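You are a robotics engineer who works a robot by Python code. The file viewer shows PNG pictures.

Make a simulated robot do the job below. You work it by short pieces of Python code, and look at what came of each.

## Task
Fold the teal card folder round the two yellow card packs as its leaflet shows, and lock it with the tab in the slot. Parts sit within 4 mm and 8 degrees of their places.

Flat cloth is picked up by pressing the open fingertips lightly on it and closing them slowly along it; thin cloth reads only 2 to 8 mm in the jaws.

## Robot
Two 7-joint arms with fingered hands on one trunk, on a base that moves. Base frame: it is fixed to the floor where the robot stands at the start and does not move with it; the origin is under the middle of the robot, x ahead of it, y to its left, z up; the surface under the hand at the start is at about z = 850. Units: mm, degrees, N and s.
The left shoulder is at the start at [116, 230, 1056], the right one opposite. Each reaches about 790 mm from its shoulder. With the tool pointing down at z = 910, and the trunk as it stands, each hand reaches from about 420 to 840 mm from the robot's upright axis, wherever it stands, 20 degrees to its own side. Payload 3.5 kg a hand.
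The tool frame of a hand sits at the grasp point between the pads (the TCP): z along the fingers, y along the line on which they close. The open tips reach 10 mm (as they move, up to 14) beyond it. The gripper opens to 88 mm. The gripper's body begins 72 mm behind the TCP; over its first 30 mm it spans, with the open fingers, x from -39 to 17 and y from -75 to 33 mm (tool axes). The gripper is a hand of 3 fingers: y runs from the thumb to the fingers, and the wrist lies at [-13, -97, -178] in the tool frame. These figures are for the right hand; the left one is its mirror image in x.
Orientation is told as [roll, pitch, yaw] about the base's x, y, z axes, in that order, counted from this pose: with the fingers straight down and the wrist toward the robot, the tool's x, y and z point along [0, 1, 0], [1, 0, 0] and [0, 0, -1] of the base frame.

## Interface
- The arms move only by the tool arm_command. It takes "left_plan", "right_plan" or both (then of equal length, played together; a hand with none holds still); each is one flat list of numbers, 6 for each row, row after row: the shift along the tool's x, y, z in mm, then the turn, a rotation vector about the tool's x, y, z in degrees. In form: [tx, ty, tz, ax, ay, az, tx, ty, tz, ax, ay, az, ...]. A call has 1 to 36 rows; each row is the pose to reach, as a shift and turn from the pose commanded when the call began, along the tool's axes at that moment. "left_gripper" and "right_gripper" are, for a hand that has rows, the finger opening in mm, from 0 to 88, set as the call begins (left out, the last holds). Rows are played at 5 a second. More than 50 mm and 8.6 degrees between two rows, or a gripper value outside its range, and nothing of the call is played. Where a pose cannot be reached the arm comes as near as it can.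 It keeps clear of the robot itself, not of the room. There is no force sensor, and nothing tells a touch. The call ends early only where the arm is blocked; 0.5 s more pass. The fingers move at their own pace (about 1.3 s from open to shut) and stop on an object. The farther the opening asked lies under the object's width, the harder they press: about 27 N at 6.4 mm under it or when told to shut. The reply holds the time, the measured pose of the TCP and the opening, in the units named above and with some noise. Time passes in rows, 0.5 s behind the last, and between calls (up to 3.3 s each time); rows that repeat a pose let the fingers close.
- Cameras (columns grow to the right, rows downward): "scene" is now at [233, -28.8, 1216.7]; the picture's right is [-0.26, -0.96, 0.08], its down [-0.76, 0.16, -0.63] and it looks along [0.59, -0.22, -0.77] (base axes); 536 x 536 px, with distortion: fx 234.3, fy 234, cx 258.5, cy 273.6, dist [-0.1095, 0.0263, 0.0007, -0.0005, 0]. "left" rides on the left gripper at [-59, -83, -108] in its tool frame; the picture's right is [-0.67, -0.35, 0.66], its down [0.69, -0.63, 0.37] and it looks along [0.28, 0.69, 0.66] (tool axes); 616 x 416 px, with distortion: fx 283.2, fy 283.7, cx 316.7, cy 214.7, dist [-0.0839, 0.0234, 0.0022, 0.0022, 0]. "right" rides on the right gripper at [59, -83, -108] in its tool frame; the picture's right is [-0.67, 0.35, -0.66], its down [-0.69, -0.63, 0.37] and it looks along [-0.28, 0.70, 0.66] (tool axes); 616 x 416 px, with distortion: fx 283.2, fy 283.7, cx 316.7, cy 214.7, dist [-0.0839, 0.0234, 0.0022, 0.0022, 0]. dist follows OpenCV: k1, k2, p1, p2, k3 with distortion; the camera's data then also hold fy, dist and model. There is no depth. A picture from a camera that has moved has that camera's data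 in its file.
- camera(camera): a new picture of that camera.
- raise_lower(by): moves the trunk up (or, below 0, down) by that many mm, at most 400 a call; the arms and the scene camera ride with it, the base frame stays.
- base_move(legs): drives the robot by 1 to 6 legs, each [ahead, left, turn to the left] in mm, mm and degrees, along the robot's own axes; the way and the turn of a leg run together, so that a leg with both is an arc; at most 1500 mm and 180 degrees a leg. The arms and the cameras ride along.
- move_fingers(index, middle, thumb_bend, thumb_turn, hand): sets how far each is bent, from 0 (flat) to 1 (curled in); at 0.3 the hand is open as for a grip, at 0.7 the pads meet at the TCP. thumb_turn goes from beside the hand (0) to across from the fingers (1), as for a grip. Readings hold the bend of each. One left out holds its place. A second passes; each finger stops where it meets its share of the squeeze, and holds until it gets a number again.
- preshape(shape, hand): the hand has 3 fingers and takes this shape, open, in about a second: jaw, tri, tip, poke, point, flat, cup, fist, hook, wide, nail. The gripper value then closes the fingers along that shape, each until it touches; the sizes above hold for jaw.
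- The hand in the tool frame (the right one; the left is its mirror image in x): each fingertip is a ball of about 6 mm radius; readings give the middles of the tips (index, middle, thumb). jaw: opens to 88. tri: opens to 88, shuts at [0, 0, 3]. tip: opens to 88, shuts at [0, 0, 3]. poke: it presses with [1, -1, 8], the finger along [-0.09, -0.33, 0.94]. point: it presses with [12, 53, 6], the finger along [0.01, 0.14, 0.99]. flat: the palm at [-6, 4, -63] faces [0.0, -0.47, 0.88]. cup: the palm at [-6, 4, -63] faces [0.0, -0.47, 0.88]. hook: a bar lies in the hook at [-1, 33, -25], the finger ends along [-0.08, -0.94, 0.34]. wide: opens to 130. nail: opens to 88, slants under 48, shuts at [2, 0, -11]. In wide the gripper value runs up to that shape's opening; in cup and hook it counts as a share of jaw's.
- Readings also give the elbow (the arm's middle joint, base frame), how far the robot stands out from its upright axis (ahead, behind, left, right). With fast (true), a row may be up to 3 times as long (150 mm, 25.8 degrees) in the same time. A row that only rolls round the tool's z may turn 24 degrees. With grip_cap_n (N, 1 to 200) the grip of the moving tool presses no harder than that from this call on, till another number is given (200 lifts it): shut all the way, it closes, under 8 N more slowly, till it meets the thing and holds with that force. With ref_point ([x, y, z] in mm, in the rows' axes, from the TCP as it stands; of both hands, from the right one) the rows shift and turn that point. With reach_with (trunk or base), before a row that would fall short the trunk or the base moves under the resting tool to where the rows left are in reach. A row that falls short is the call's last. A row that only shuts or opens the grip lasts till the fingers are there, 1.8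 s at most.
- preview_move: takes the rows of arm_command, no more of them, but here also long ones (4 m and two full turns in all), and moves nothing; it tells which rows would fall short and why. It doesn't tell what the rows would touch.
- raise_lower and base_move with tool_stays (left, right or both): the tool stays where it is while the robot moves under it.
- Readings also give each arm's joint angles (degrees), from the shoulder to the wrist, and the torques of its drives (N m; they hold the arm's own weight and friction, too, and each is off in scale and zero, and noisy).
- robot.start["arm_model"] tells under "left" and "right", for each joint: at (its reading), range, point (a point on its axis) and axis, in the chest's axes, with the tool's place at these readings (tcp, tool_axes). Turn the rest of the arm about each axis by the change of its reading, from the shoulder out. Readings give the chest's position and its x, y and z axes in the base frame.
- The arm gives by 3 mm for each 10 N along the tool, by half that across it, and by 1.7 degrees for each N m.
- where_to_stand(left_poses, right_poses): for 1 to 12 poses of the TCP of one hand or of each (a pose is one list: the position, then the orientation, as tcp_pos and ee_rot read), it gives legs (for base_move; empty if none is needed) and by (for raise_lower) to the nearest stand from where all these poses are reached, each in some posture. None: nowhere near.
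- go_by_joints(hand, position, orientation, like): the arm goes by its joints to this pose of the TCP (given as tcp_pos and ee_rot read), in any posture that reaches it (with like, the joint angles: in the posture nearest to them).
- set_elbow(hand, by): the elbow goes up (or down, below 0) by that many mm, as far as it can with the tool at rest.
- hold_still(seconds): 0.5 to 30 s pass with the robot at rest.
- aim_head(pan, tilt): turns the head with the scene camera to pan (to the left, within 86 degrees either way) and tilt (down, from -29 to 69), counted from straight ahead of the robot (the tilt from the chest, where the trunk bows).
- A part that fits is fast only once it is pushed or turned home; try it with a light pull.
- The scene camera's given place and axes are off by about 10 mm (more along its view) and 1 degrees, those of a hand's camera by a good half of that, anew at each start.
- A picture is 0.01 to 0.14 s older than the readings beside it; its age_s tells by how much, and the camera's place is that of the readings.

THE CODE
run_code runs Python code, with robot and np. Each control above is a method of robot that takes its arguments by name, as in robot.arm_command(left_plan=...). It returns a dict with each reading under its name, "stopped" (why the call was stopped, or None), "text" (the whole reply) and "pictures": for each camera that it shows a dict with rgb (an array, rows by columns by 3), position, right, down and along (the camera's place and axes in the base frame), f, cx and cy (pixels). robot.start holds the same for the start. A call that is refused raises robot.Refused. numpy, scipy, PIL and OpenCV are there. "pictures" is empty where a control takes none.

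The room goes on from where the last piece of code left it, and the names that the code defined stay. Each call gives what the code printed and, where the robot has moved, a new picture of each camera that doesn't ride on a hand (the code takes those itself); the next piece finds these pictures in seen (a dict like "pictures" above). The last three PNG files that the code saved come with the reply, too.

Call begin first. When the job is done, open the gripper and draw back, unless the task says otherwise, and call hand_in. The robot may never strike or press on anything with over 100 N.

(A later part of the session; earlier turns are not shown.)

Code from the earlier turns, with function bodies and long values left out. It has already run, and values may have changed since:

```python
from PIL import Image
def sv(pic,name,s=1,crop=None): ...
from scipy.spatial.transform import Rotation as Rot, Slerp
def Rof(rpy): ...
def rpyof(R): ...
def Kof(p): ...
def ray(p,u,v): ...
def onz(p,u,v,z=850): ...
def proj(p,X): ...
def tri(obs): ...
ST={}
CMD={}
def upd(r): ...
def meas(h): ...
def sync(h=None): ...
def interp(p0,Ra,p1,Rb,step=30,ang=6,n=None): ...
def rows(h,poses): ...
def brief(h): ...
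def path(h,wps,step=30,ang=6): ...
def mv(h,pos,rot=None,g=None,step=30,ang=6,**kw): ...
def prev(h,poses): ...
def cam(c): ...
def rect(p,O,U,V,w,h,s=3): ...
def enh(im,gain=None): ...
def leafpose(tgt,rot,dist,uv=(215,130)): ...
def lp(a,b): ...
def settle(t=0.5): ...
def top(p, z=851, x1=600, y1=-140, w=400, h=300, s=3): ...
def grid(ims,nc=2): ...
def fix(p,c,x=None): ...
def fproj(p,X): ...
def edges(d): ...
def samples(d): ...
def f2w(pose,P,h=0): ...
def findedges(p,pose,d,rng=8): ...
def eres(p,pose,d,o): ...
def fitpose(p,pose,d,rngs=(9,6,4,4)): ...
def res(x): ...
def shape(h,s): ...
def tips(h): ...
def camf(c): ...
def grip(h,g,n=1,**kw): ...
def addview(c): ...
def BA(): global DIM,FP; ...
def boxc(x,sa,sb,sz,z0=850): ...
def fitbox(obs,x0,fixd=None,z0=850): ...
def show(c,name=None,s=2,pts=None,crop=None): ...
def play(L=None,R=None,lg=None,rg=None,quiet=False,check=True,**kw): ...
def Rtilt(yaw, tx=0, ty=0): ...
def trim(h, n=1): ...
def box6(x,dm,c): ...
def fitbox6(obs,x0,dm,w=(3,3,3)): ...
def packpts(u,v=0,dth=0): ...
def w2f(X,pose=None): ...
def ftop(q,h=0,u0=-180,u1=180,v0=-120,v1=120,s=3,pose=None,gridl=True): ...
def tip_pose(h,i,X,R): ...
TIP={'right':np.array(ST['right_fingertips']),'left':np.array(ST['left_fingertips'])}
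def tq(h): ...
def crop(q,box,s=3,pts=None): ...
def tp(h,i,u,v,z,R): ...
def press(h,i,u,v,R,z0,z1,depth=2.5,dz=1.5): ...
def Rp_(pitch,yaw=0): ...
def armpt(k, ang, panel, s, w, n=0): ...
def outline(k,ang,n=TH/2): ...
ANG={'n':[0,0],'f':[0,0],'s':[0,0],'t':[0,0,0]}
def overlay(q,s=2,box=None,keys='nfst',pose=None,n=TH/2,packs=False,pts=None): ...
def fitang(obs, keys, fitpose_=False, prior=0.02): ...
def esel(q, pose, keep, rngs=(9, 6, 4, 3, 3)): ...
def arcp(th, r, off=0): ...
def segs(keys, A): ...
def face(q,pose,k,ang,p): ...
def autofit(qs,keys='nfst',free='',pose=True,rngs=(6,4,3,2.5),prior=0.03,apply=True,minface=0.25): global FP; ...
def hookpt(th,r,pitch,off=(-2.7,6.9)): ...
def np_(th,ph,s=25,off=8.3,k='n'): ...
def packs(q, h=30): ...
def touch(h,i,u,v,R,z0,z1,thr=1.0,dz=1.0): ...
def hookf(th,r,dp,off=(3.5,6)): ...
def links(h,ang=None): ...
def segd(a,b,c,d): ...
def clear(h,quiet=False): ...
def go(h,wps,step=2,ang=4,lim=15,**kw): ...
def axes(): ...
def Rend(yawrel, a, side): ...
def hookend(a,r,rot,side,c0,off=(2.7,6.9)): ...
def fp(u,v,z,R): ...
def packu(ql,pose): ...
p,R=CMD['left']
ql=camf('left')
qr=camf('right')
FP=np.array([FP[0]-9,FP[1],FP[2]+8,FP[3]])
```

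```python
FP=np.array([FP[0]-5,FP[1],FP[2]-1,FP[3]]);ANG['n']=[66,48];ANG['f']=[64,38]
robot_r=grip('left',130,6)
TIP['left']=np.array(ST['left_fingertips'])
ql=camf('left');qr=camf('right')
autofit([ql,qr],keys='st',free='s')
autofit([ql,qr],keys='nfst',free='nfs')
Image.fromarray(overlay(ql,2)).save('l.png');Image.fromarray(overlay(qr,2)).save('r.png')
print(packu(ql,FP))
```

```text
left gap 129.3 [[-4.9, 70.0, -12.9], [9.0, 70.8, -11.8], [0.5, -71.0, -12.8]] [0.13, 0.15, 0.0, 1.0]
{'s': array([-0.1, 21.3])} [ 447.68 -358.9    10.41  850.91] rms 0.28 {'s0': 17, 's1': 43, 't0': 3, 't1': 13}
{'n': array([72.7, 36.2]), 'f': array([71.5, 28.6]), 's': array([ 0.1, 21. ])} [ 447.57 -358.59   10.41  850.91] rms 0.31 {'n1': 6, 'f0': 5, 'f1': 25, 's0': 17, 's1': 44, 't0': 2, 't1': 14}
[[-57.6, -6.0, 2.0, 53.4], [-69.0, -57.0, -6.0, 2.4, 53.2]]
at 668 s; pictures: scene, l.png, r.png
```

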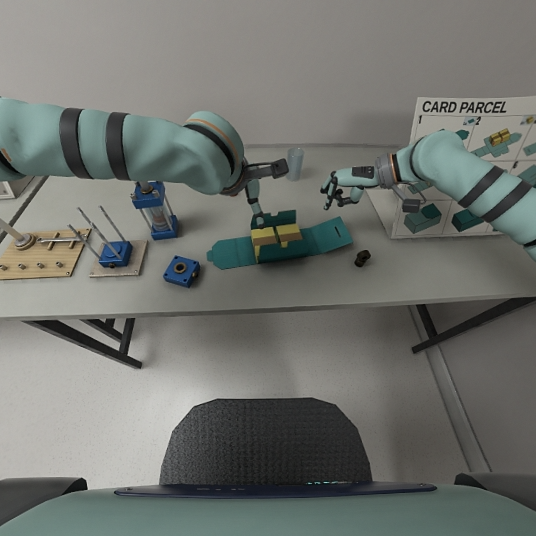

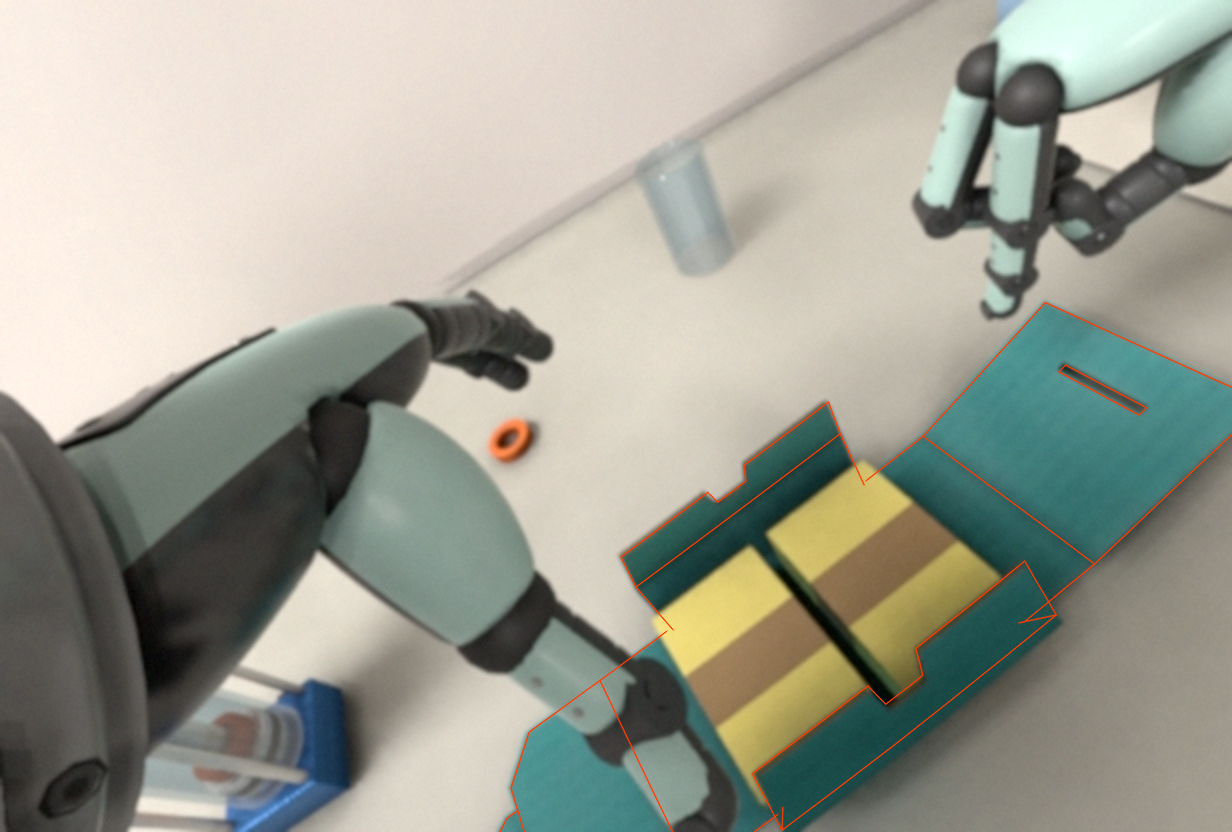

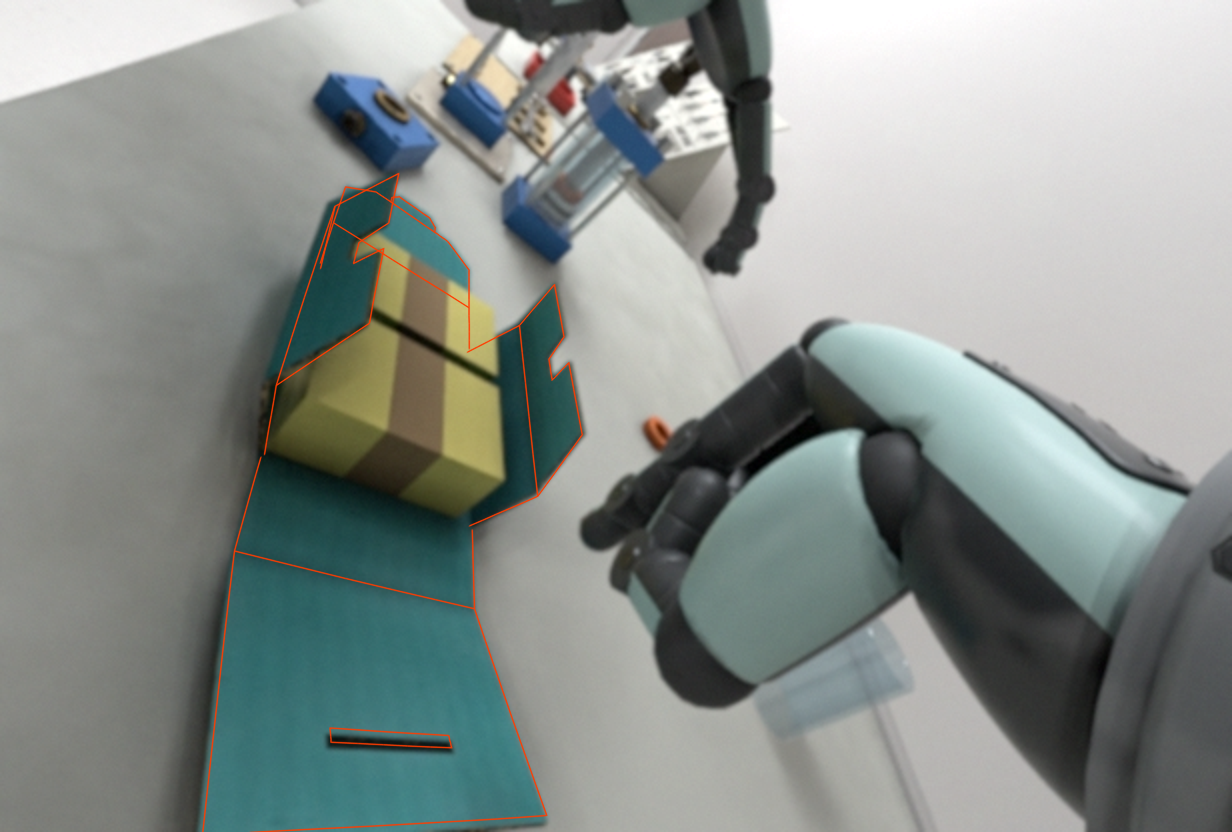

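```python
ANG['n']=[67,46]
def Rl(roll,yaw=None):
    yaw=FP[2] if yaw is None else yaw
    V=np.array([np.cos(np.radians(yaw)),np.sin(np.radians(yaw)),0])
    return Rot.from_rotvec(V*np.radians(roll)).as_matrix()@Rof([0,0,yaw])
R=Rl(-12)
go('left',[fp(-20,0,935,R)],step=10)
trim('left')
go('left',[fp(-20,0,880,R)],step=8)
print(w2f(tips('left')).round(1).tolist(),tq('left'))
for g,z in [(112,878),(100,878)]:
    P=path('left',[fp(-20,0,z,R)],3,4);P=P+[P[-1]]*2
    play(L=P,lg=g,quiet=True,grip_cap_n=12)
    print(g,ST['left_finger_gap'],w2f(tips('left')).round(1).tolist(),ST['left_bend'],tq('left'))
ql=show('left',s=1.5);qr=show('right',s=1.5);clear('left')
```

```text
left: pos [ 443.9 -340.5  934.1] rot [-11.6  -0.1  10.5] err [-0.05 -1.58 -0.9 ] ang 0.4 gap 129.3
trim left: pos [ 443.3 -337.1  934. ] rot [-12.1   0.1  10.6] err [-0.65  1.82 -1.  ] ang 0.2 gap 129.3
left: pos [ 444.4 -339.7  880.5] rot [-12.1   0.1  10.6] err [ 0.45 -0.78  0.5 ] ang 0.2 gap 129.3
[[-17.3, 70.3, 43.1], [-30.7, 71.1, 39.1], [-22.1, -70.7, 42.1]] [ 9.18  3.87  5.88 -0.71]
112 119.5 [[-16.6, 67.2, 37.6], [-30.0, 63.6, 31.0], [-21.0, -61.7, 34.5]] [0.17, 0.21, 0.0, 1.0] [ 9.17  4.13  5.97 -0.3 ]
100 109.2 [[-16.0, 60.7, 33.0], [-29.7, 57.5, 27.3], [-20.8, -56.6, 30.6]] [0.24, 0.25, 0.0, 1.0] [8.99 4.5  5.81 0.13]
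left elbow [ 311.  -44. 1162.] clear [(125, 'fore0', 'rod2'), (128, 'fore0', 'eye'), (134, 'upper', 'rod2')]
at 674 s; pictures: scene, l.png, r.png
```

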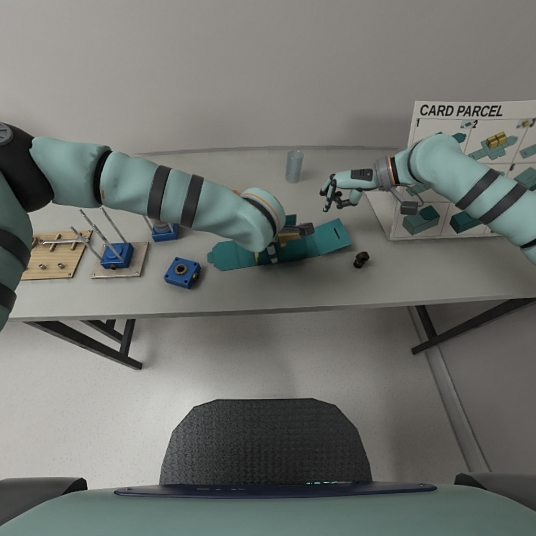

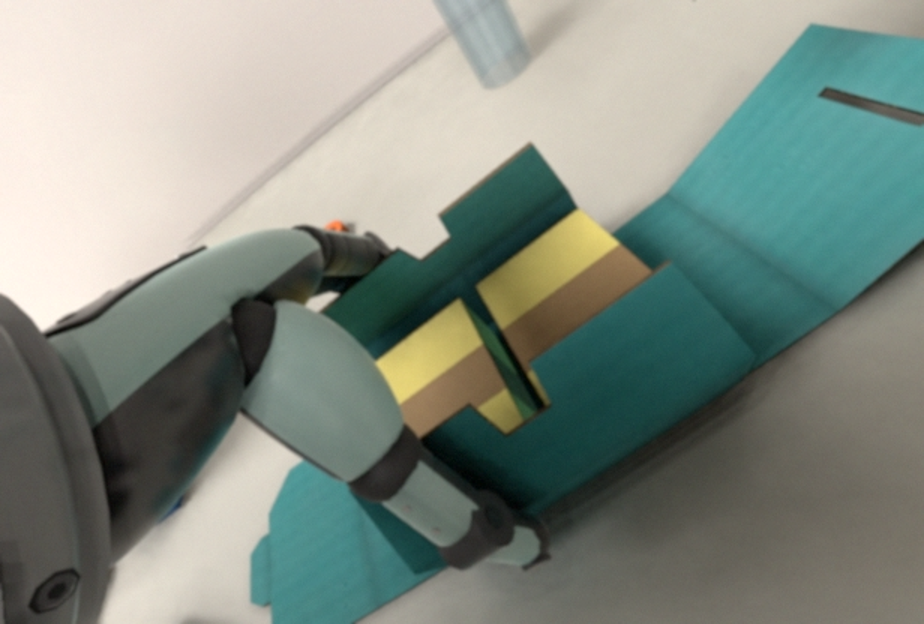

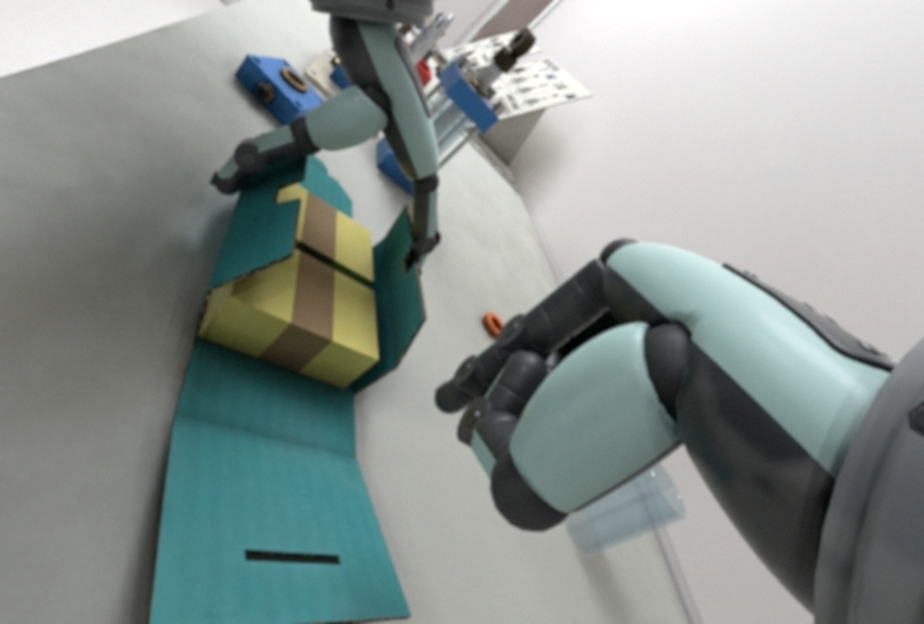

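```python
for g,z in [(86,879),(74,879)]:
    P=path('left',[fp(-20,0,z,R)],3,4);P=P+[P[-1]]*3
    play(L=P,lg=g,quiet=True,grip_cap_n=12)
    print(g,ST['left_finger_gap'],w2f(tips('left')).round(1).tolist(),ST['left_bend'],tq('left'))
ql=show('left',s=1.5);qr=show('right',s=1.5)
```

```text
86 85.2 [[-15.3, 46.5, 26.8], [-29.5, 46.4, 23.5], [-20.6, -44.9, 26.6]] [0.34, 0.34, 0.35, 0.98] [ 8.48  3.97  5.01 -0.24]
74 79.3 [[-14.6, 45.7, 26.5], [-29.4, 46.4, 23.2], [-19.4, -44.3, 25.0]] [0.34, 0.34, 0.32, 0.97] [8.75 2.59 5.32 0.23]
at 676 s; pictures: scene, l.png, r.png
```

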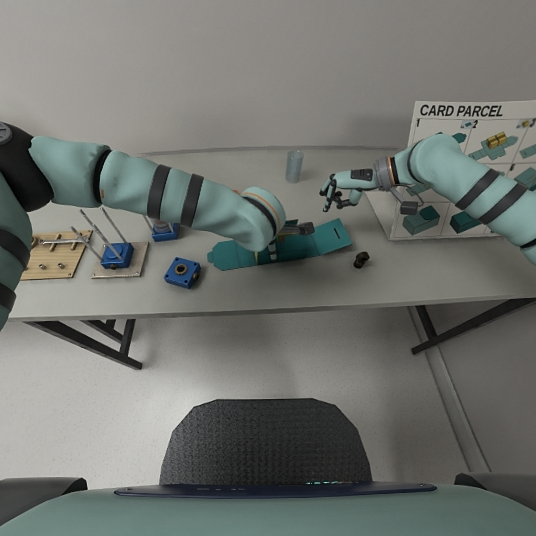

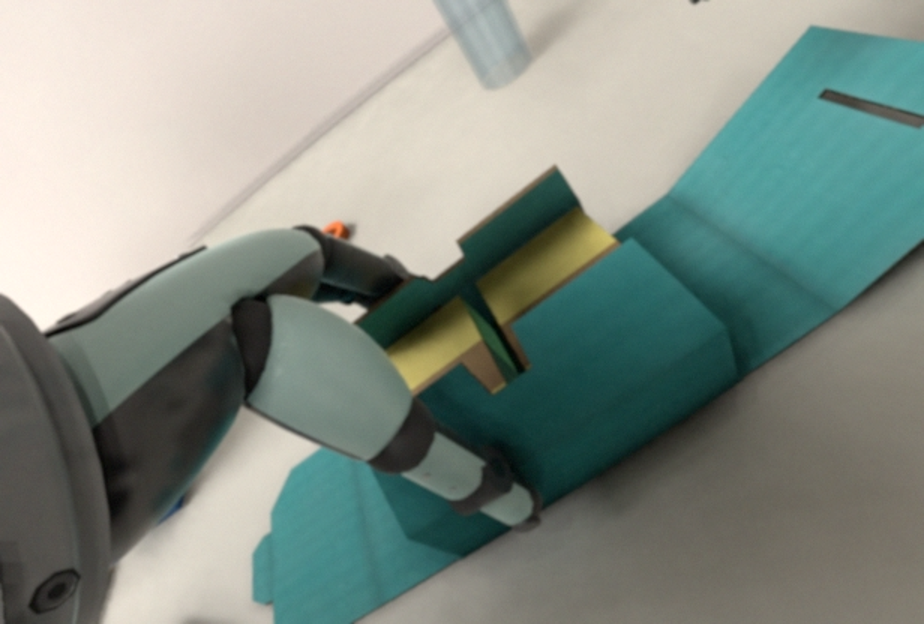

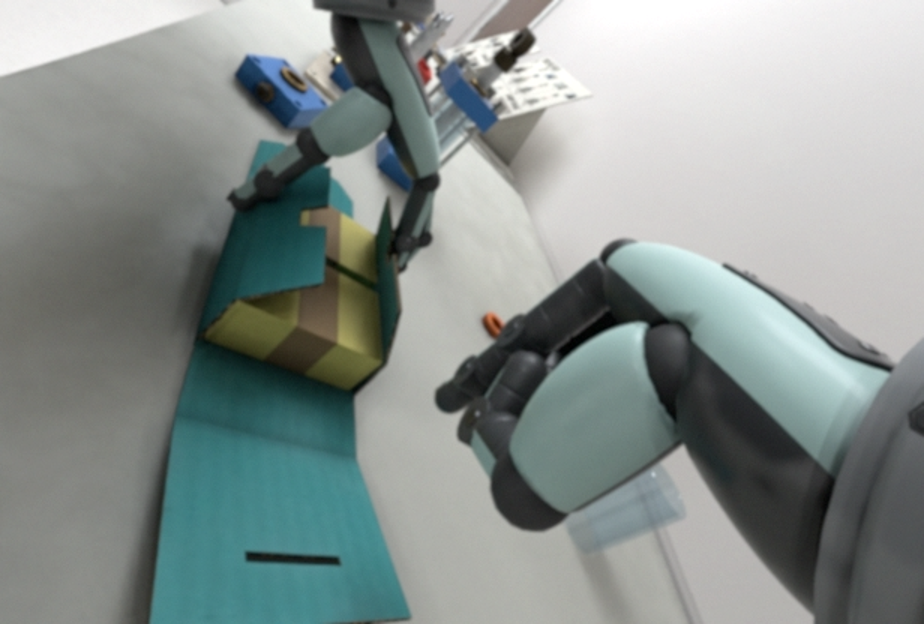

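```python
FP0=FP.copy()
FP=np.array([464,-374,4.0,FP[3]])
R=Rl(-12)
p,Rr=CMD['right'];go('right',[(p+[0,-25,10],Rr)],step=15,quiet=True)
go('left',[fp(-20,0,879.5,R)],step=2.5,ang=1)
ANG['n']=[94,46];ANG['f']=[94,29]
ql=camf('left');qr=camf('right')
autofit([ql,qr],keys='st',free='s')
autofit([ql,qr],keys='nfst',free='nfs')
Image.fromarray(overlay(ql,1.5)).save('l.png');Image.fromarray(overlay(qr,1.5)).save('r.png')
print(w2f(tips('left')).round(1).tolist(),tq('left'));clear('left');print(ST['left_joint angles'])
```

```text
left: pos [ 461.8 -354.   880.5] rot [-12.3  -0.3   3.9] err [-0.8   0.05  1.  ] ang 0.4 gap 80.1
{'s': array([ 0.6, 20.8])} [ 462.16 -375.85    2.99  850.91] rms 0.29 {'s0': 24, 's1': 55, 't1': 8, 't0': 7}
{'n': array([93.7, 45.3]), 'f': array([93.7, 28.9]), 's': array([ 0.6, 20.8])} [ 462.16 -375.85    2.99  850.91] rms 0.29 {'n1': 4, 's0': 24, 's1': 55, 't1': 8, 't0': 7}
[[-16.2, 46.1, 26.3], [-30.7, 44.7, 24.2], [-22.2, -45.0, 26.2]] [9.25 3.92 6.02 0.27]
left elbow [ 312.  -46. 1153.] clear [(118, 'fore0', 'rod2'), (120, 'fore0', 'eye'), (127, 'upper', 'rod2')]
[103.5, 35.4, -94.7, 102.2, 72.0, -75.6, 133.3]
at 680 s; pictures: scene, l.png, r.png
```

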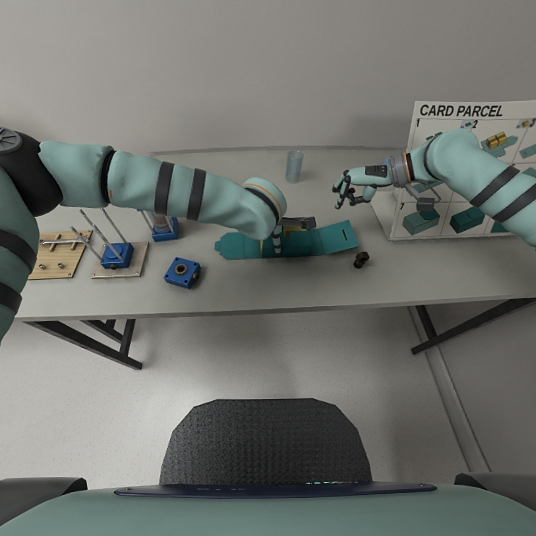

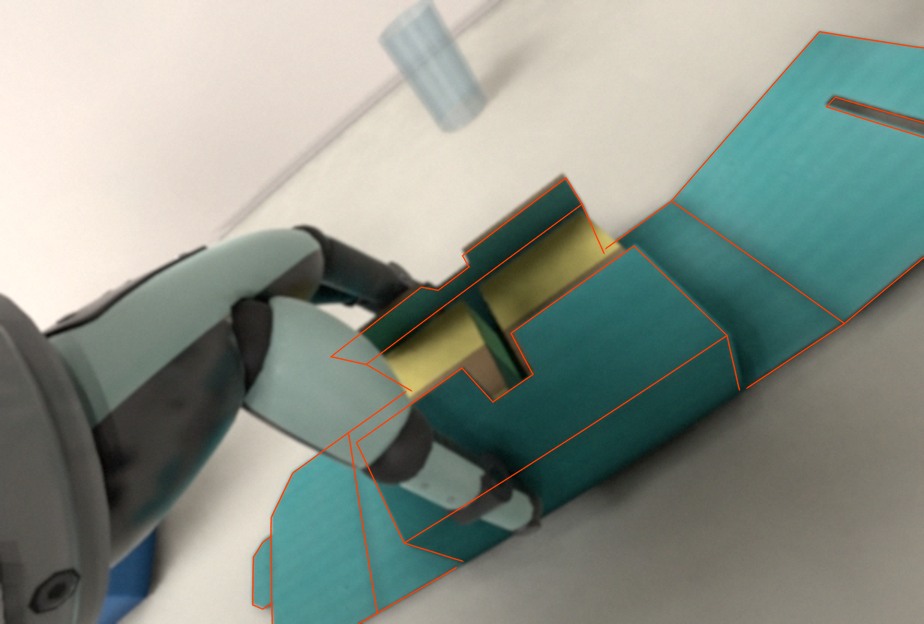

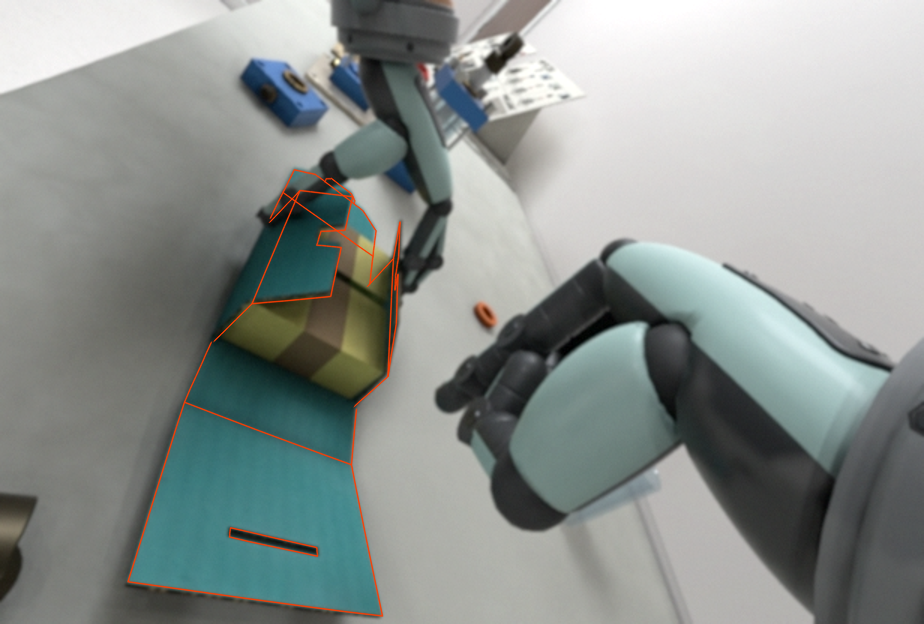

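```python
TIP['right']=np.array(ST['right_fingertips'])
Rk=Rtilt(FP[2]+70,-18,0)
for ph in (15,30,50,70,85): print(ph,np.round(np_(94,ph,24,6.8,'f'),1),np.round(np_(94,ph,24,6.8,'n'),1))
v,z=np_(94,12,25,6.8,'f')
go('right',[tp('right',0,70,v,z+25,Rk)],step=15)
trim('right')
go('right',[tp('right',0,60,v+3,z,Rk),tp('right',0,41,v+3,z,Rk)],step=6)
print(w2f(tips('right')).round(1).tolist())
ql=show('left',s=1.5);qr=show('right',s=1.5);qs=show('scene',s=3,crop=(180,130,400,290));clear('right')
```

```text
15 [ 38.1 907.9] [-38.1 907.9]
30 [ 31.7 906.7] [-31.7 906.7]
50 [ 24.  902.6] [-24.  902.6]
70 [ 18.2 896.1] [-18.2 896.1]
85 [ 15.6 890.2] [-15.6 890.2]
right: pos [ 509.3 -449.2  938.5] rot [  0.3 -17.8  72.9] err [ 0.15 -1.77  2.1 ] ang 0.3 gap 22.9
trim right: pos [ 509.7 -447.   935. ] rot [ -0.2 -18.1  73.1] err [ 0.55  0.43 -1.4 ] ang 0.2 gap 22.9
right: pos [ 511.  -416.3  910.8] rot [ -0.2 -18.1  73.1] err [ 0.37  2.01 -0.6 ] ang 0.2 gap 22.9
[[39.0, 42.6, 57.4], [59.9, 49.0, 97.5], [53.7, 36.8, 90.8]]
right elbow [ 250. -738. 1043.] clear [(67, 'wrist', 'leaf'), (69, 'fore', 'leaf'), (94, 'hand', 'leaf')]
at 684 s; pictures: scene, l.png, r.png, s.png
```

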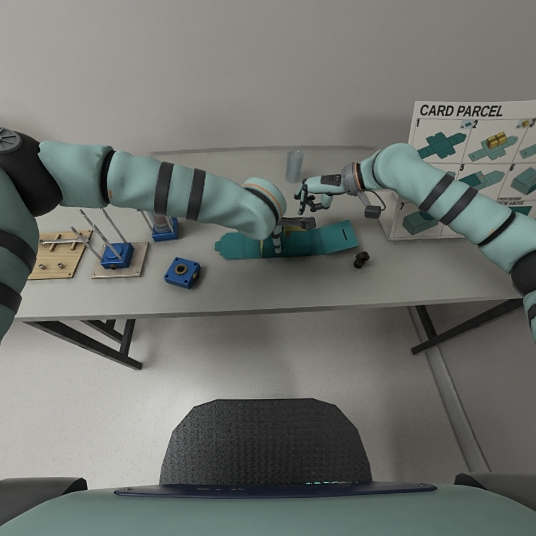

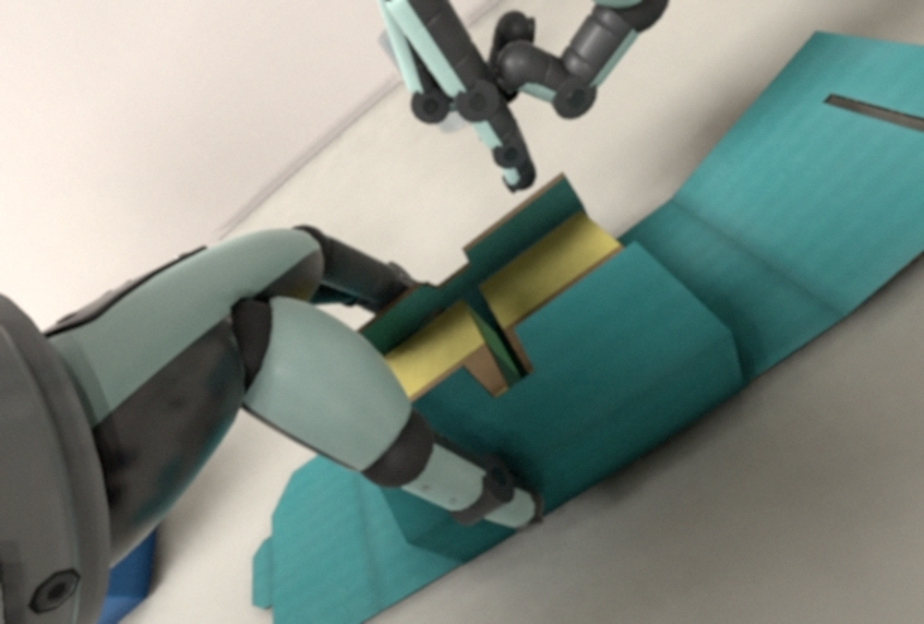

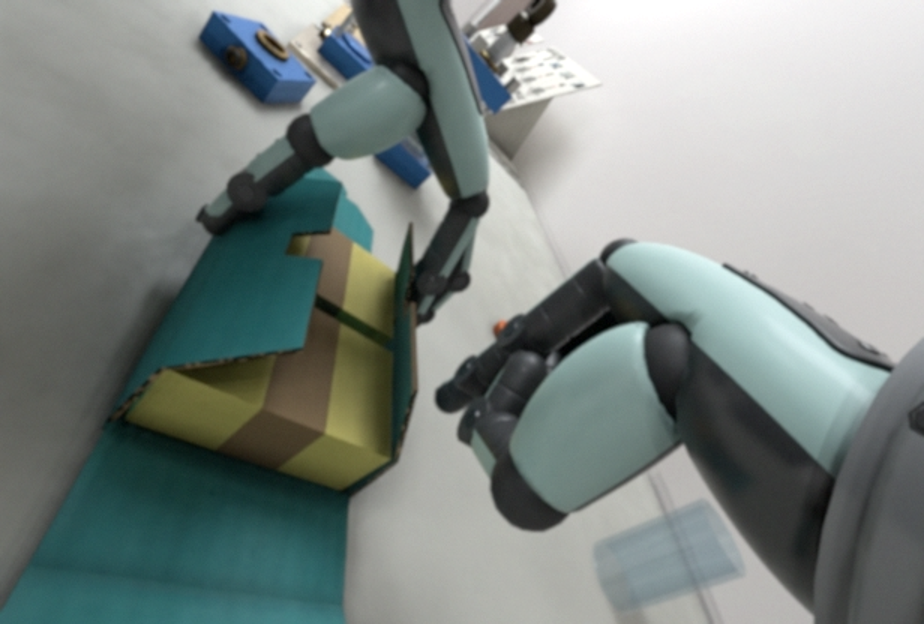

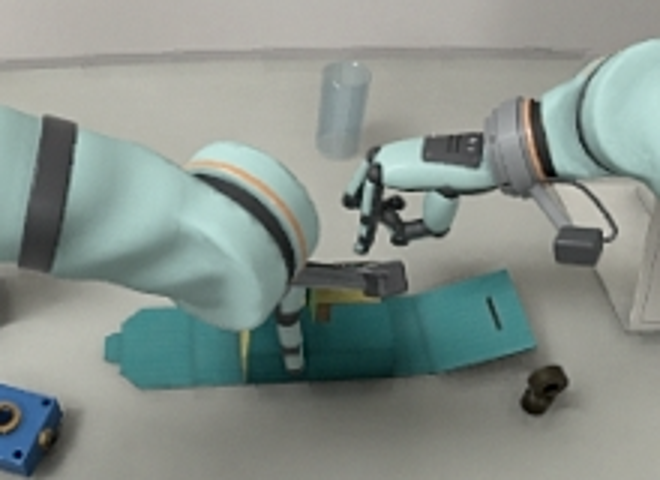

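```python
for ph in (30,50,68,80):
    v,z=np_(94,ph,23,6.8,'f')
    go('right',[tp('right',0,41,v,z,Rk)],step=2.5,quiet=True)
    print(ph,round(v,1),round(z-FP[3],1),w2f(tips('right'))[0],tq('right'))
ql=show('left',s=1.5);qr=show('right',s=1.5)
```

```text
30 32.2 54.9 [38.7  34.1  54.72] [13.08  6.42  6.33  1.23]
50 24.8 51.1 [39.37 25.49 49.83] [12.56  5.97  5.66  1.63]
68 19.7 45.6 [34.32 20.86 45.61] [12.22  6.15  5.62  1.19]
80 17.3 41.2 [32.78 21.84 39.38] [12.88  5.34  6.11  0.63]
at 689 s; pictures: scene, l.png, r.png
```

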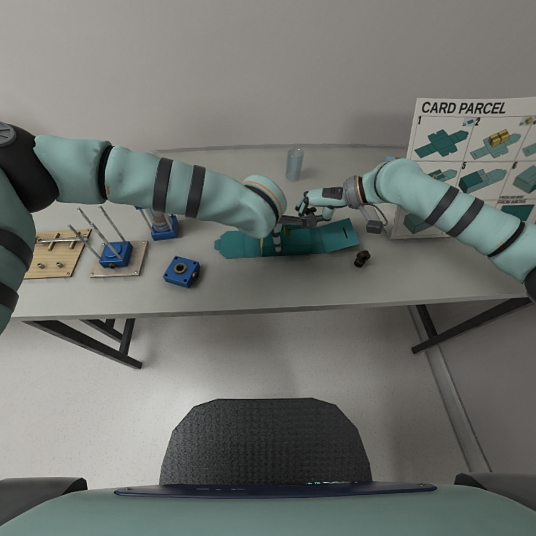

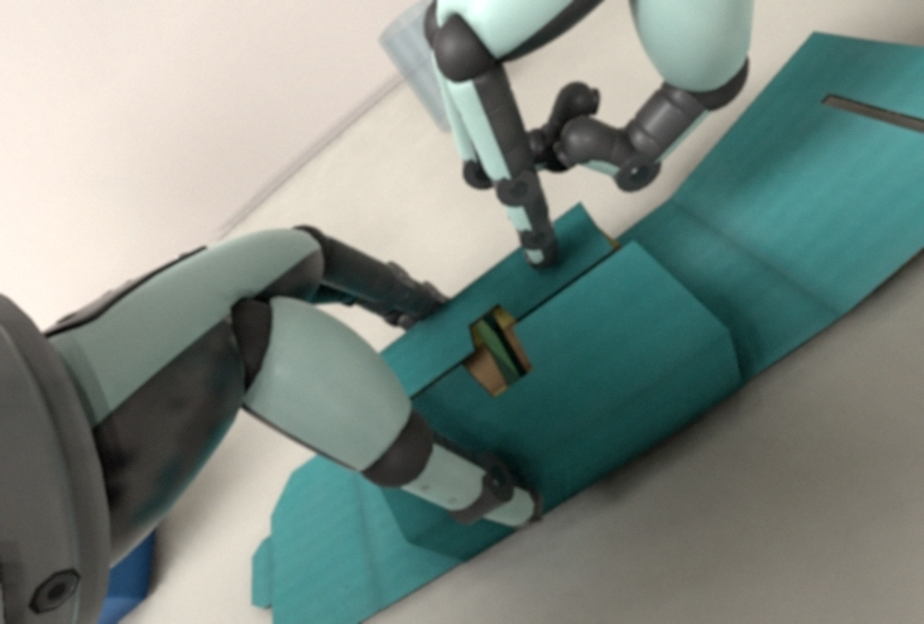

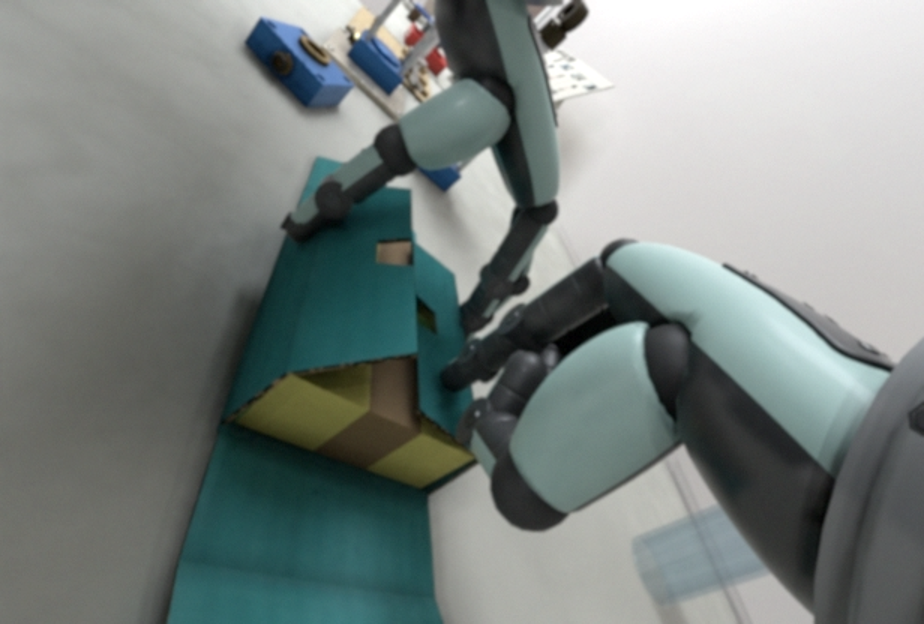

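```python
go('right',[tp('right',0,41,21,FP[3]+50,Rk),tp('right',0,42,30,FP[3]+70,Rk)],step=5,quiet=True)
print(w2f(tips('right'))[0])
go('right',[tp('right',0,43,0,FP[3]+73,Rk),tp('right',0,43,-25,FP[3]+64,Rk)],step=7,quiet=True)
print(w2f(tips('right'))[0])
for ph in (50,68,80):
    v,z=np_(94,ph,23,6.8,'n')
    go('right',[tp('right',0,43,v,z,Rk)],step=2.5,quiet=True)
    print(ph,round(v,1),round(z-FP[3],1),w2f(tips('right'))[0],tq('right'))
ql=show('left',s=1.5);qr=show('right',s=1.5)
```

```text
[32.15 34.66 69.99]
[ 35.26 -22.67  63.78]
50 -24.8 51.1 [ 29.24 -20.18  52.54] [11.42  6.13  6.13  0.64]
68 -19.7 45.6 [ 24.   -10.32  49.55] [12.1   6.45  6.21  0.72]
80 -17.3 41.2 [19.27 -5.88 46.02] [12.33  6.84  6.23  0.94]
at 697 s; pictures: scene, l.png, r.png
```

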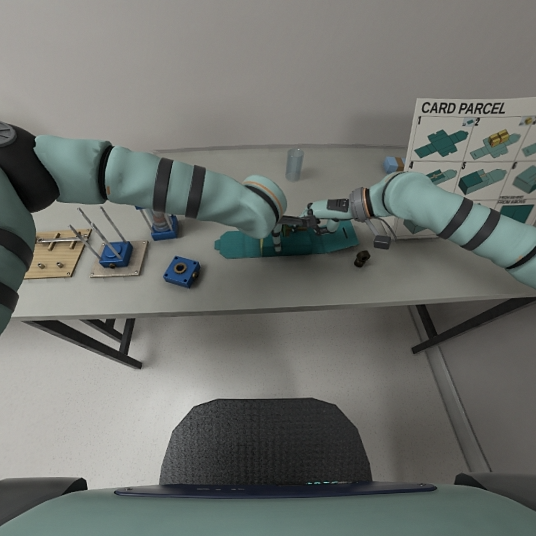

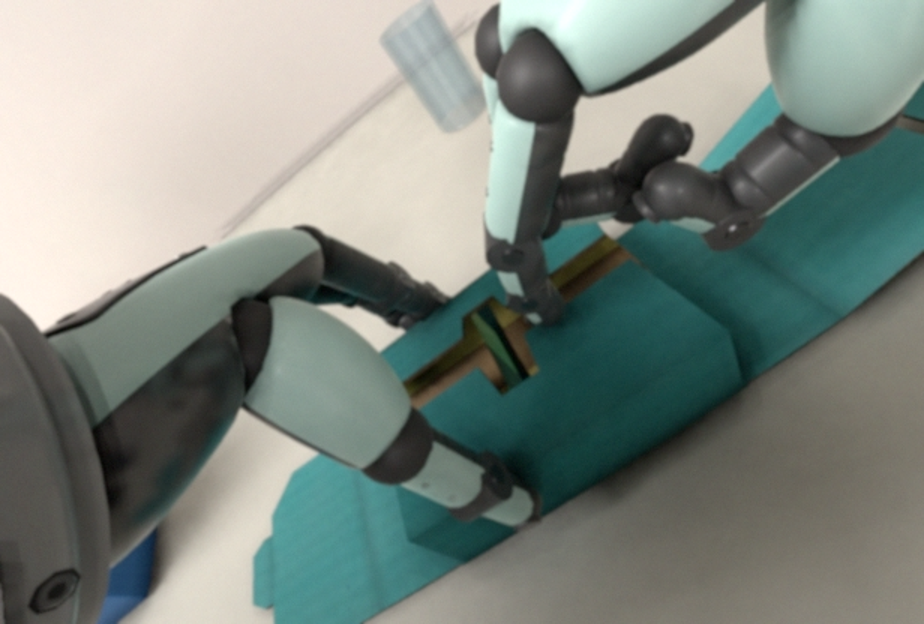

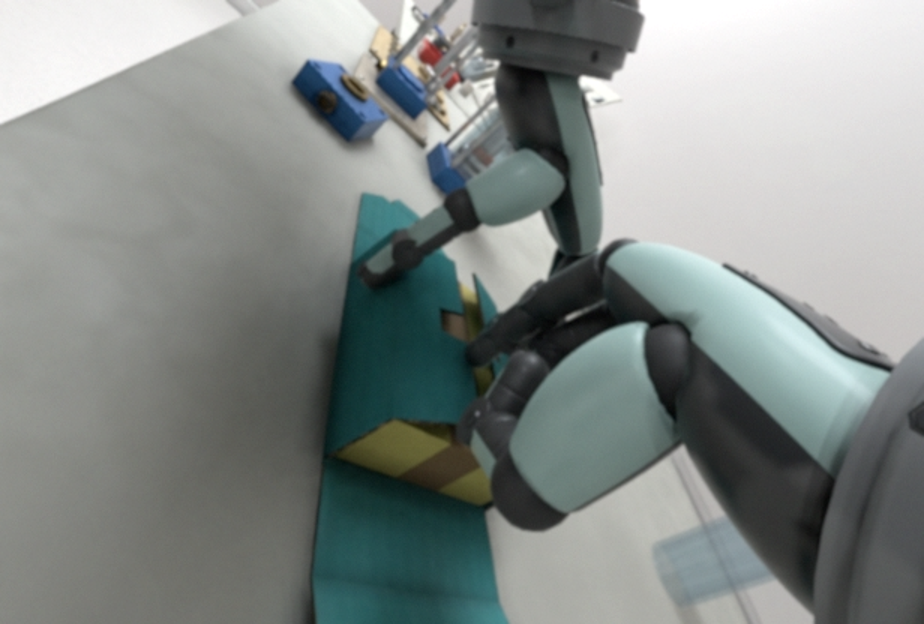

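```python
print(ST['right_bend'],ST['right_fingertips'],ST['right_shape'],brief('right'))
p,R=CMD['right']
go('right',[(p+[-3,0,10],R),(p+[-3,-10,28],R)],step=4,quiet=True)
print(ST['right_bend'],ST['right_fingertips'])
r=upd(robot.move_fingers(index=0.69,hand='right'))
print(ST['right_bend'],ST['right_fingertips'])
print(r['text'])
```

```text
[0.49, 0.93, 1.0, 1.0] [[1.6, 26.7, 4.9], [-8.1, -2.7, -40.4], [5.5, -3.2, -33.6]] fingers right: pos [ 451.  -421.6  893.3] rot [ -0.1 -18.1  73.1] err [-0.45  1.8  -1.36] ang 0.2 gap 35.1
[0.46, 0.93, 1.0, 1.0] [[1.4, 31.1, 4.0], [-8.1, -2.7, -40.4], [5.5, -3.2, -33.6]]
[0.61, 0.93, 1.0, 1.0] [[6.0, 14.1, 4.9], [-8.1, -2.7, -40.4], [5.5, -3.2, -33.6]]
time_s: 700.5
left_tcp_pos: [462.0, -353.7, 880.5]
left_ee_rot: [-12.3, -0.3, 3.9]
left_finger_gap: 79.9
left_shape: wide
left_bend: [0.33, 0.35, 0.35, 0.98]
left_fingertips: [[-4.9, 44.8, 4.2], [7.9, 45.1, 3.8], [-0.1, -44.4, 3.4]]
left_joint angles: [104.8, 35.6, -95.6, 102.6, 72.4, -75.0, 133.7]
left_joint torques: [9.08, 3.71, 5.55, -0.01, 0.05, 0.14, -0.02]
left_elbow: [312.7, -43.9, 1157.4]
right_tcp_pos: [449.4, -433.1, 922.6]
right_ee_rot: [-0.2, -18.1, 73.1]
right_finger_gap: 27.8
right_shape: fingers
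right_bend: [0.61, 0.93, 1.0, 1.0]
right_fingertips: [[6.0, 14.1, 4.9], [-8.1, -2.7, -40.4], [5.5, -3.2, -33.6]]
right_joint angles: [64.3, 65.0, -51.3, 105.1, 119.4, -48.9, -20.2]
right_joint torques: [12.05, 6.34, 6.32, 0.49, 0.31, 0.34, 0.07]
right_elbow: [211.2, -782.4, 1063.3]
trunk travel left (down, up): [-187.0, 267.0]
robot x, y, heading: [-75.4, -323.7, 0.0]
stands out: [596.0, 253.0, 336.0, 530.0]
chest position: [-42.2, -325.6, 1109.7]
chest axes: [[0.9817, 0.0054, -0.1901], [-0.0053, 1.0, 0.0009], [0.1901, 0.0001, 0.9818]]
head pan, tilt: [0.0, 48.1]
at 700 s; pictures: scene
```

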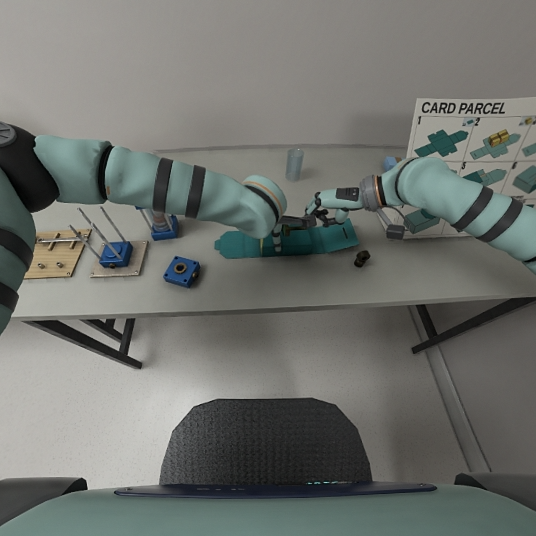

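```python
p,R=CMD['right']
go('right',[(p+[10,-15,8],R)],step=8,quiet=True)
shape('right','poke')
settle(1.0)
print(ST['right_bend'],ST['right_fingertips'],ST['right_shape'],ST['right_finger_gap'])
play(R=[CMD['right']]*3,quiet=True,grip_cap_n=40)
print(ST['right_bend'],ST['right_fingertips'],ST['right_shape'],ST['right_finger_gap'],ST['left_finger_gap'])
ql=show('left',s=1.5)
```

```text
right poke [[2.2, 0.7, 2.6], [-8.1, -2.7, -40.4], [5.5, -3.2, -33.6]] [0.71, 0.93, 1.0, 1.0] 0.0
[0.71, 0.93, 1.0, 1.0] [[2.1, 1.3, 1.4], [-8.1, -2.7, -40.4], [5.5, -3.2, -33.6]] poke 0.0
[0.71, 0.93, 1.0, 1.0] [[2.1, 1.3, 1.4], [-8.1, -2.7, -40.4], [5.5, -3.2, -33.6]] poke 0.0 79.9
at 704 s; pictures: scene, l.png
```

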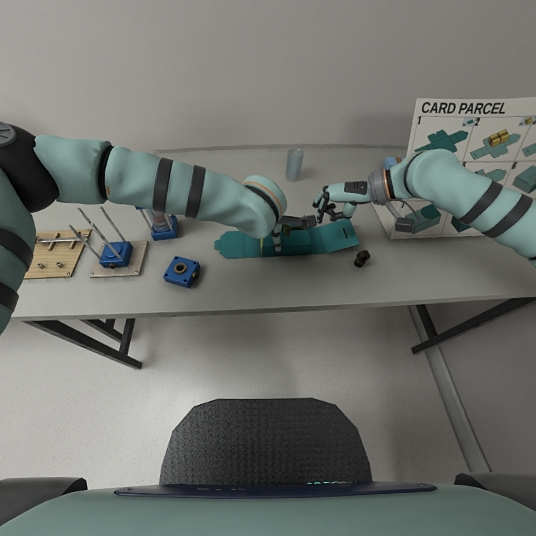

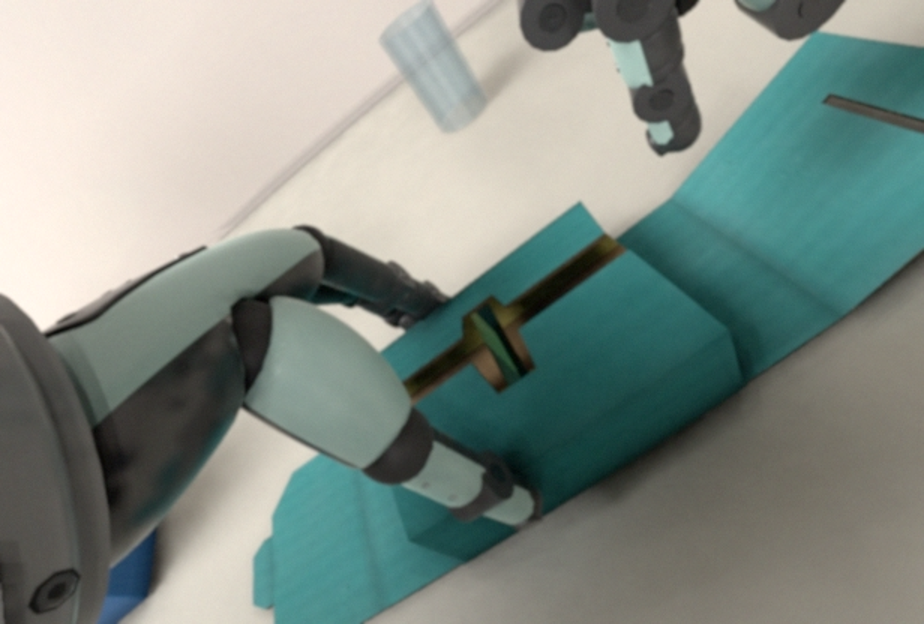

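```python
TIP['right']=np.array(ST['right_fingertips'])
go('right',[tp('right',0,100,30,FP[3]+70,Rk)],step=12,quiet=True)
ANG['n']=[94,60];ANG['f']=[94,60]
ql=camf('left');qr=camf('right')
Image.fromarray(overlay(ql,3,box=(220,90,560,400),keys='nf')).save('l.png');Image.fromarray(overlay(qr,4,box=(80,100,340,340),keys='nf')).save('r.png')
```

```text
at 705 s; pictures: scene, l.png, r.png
```

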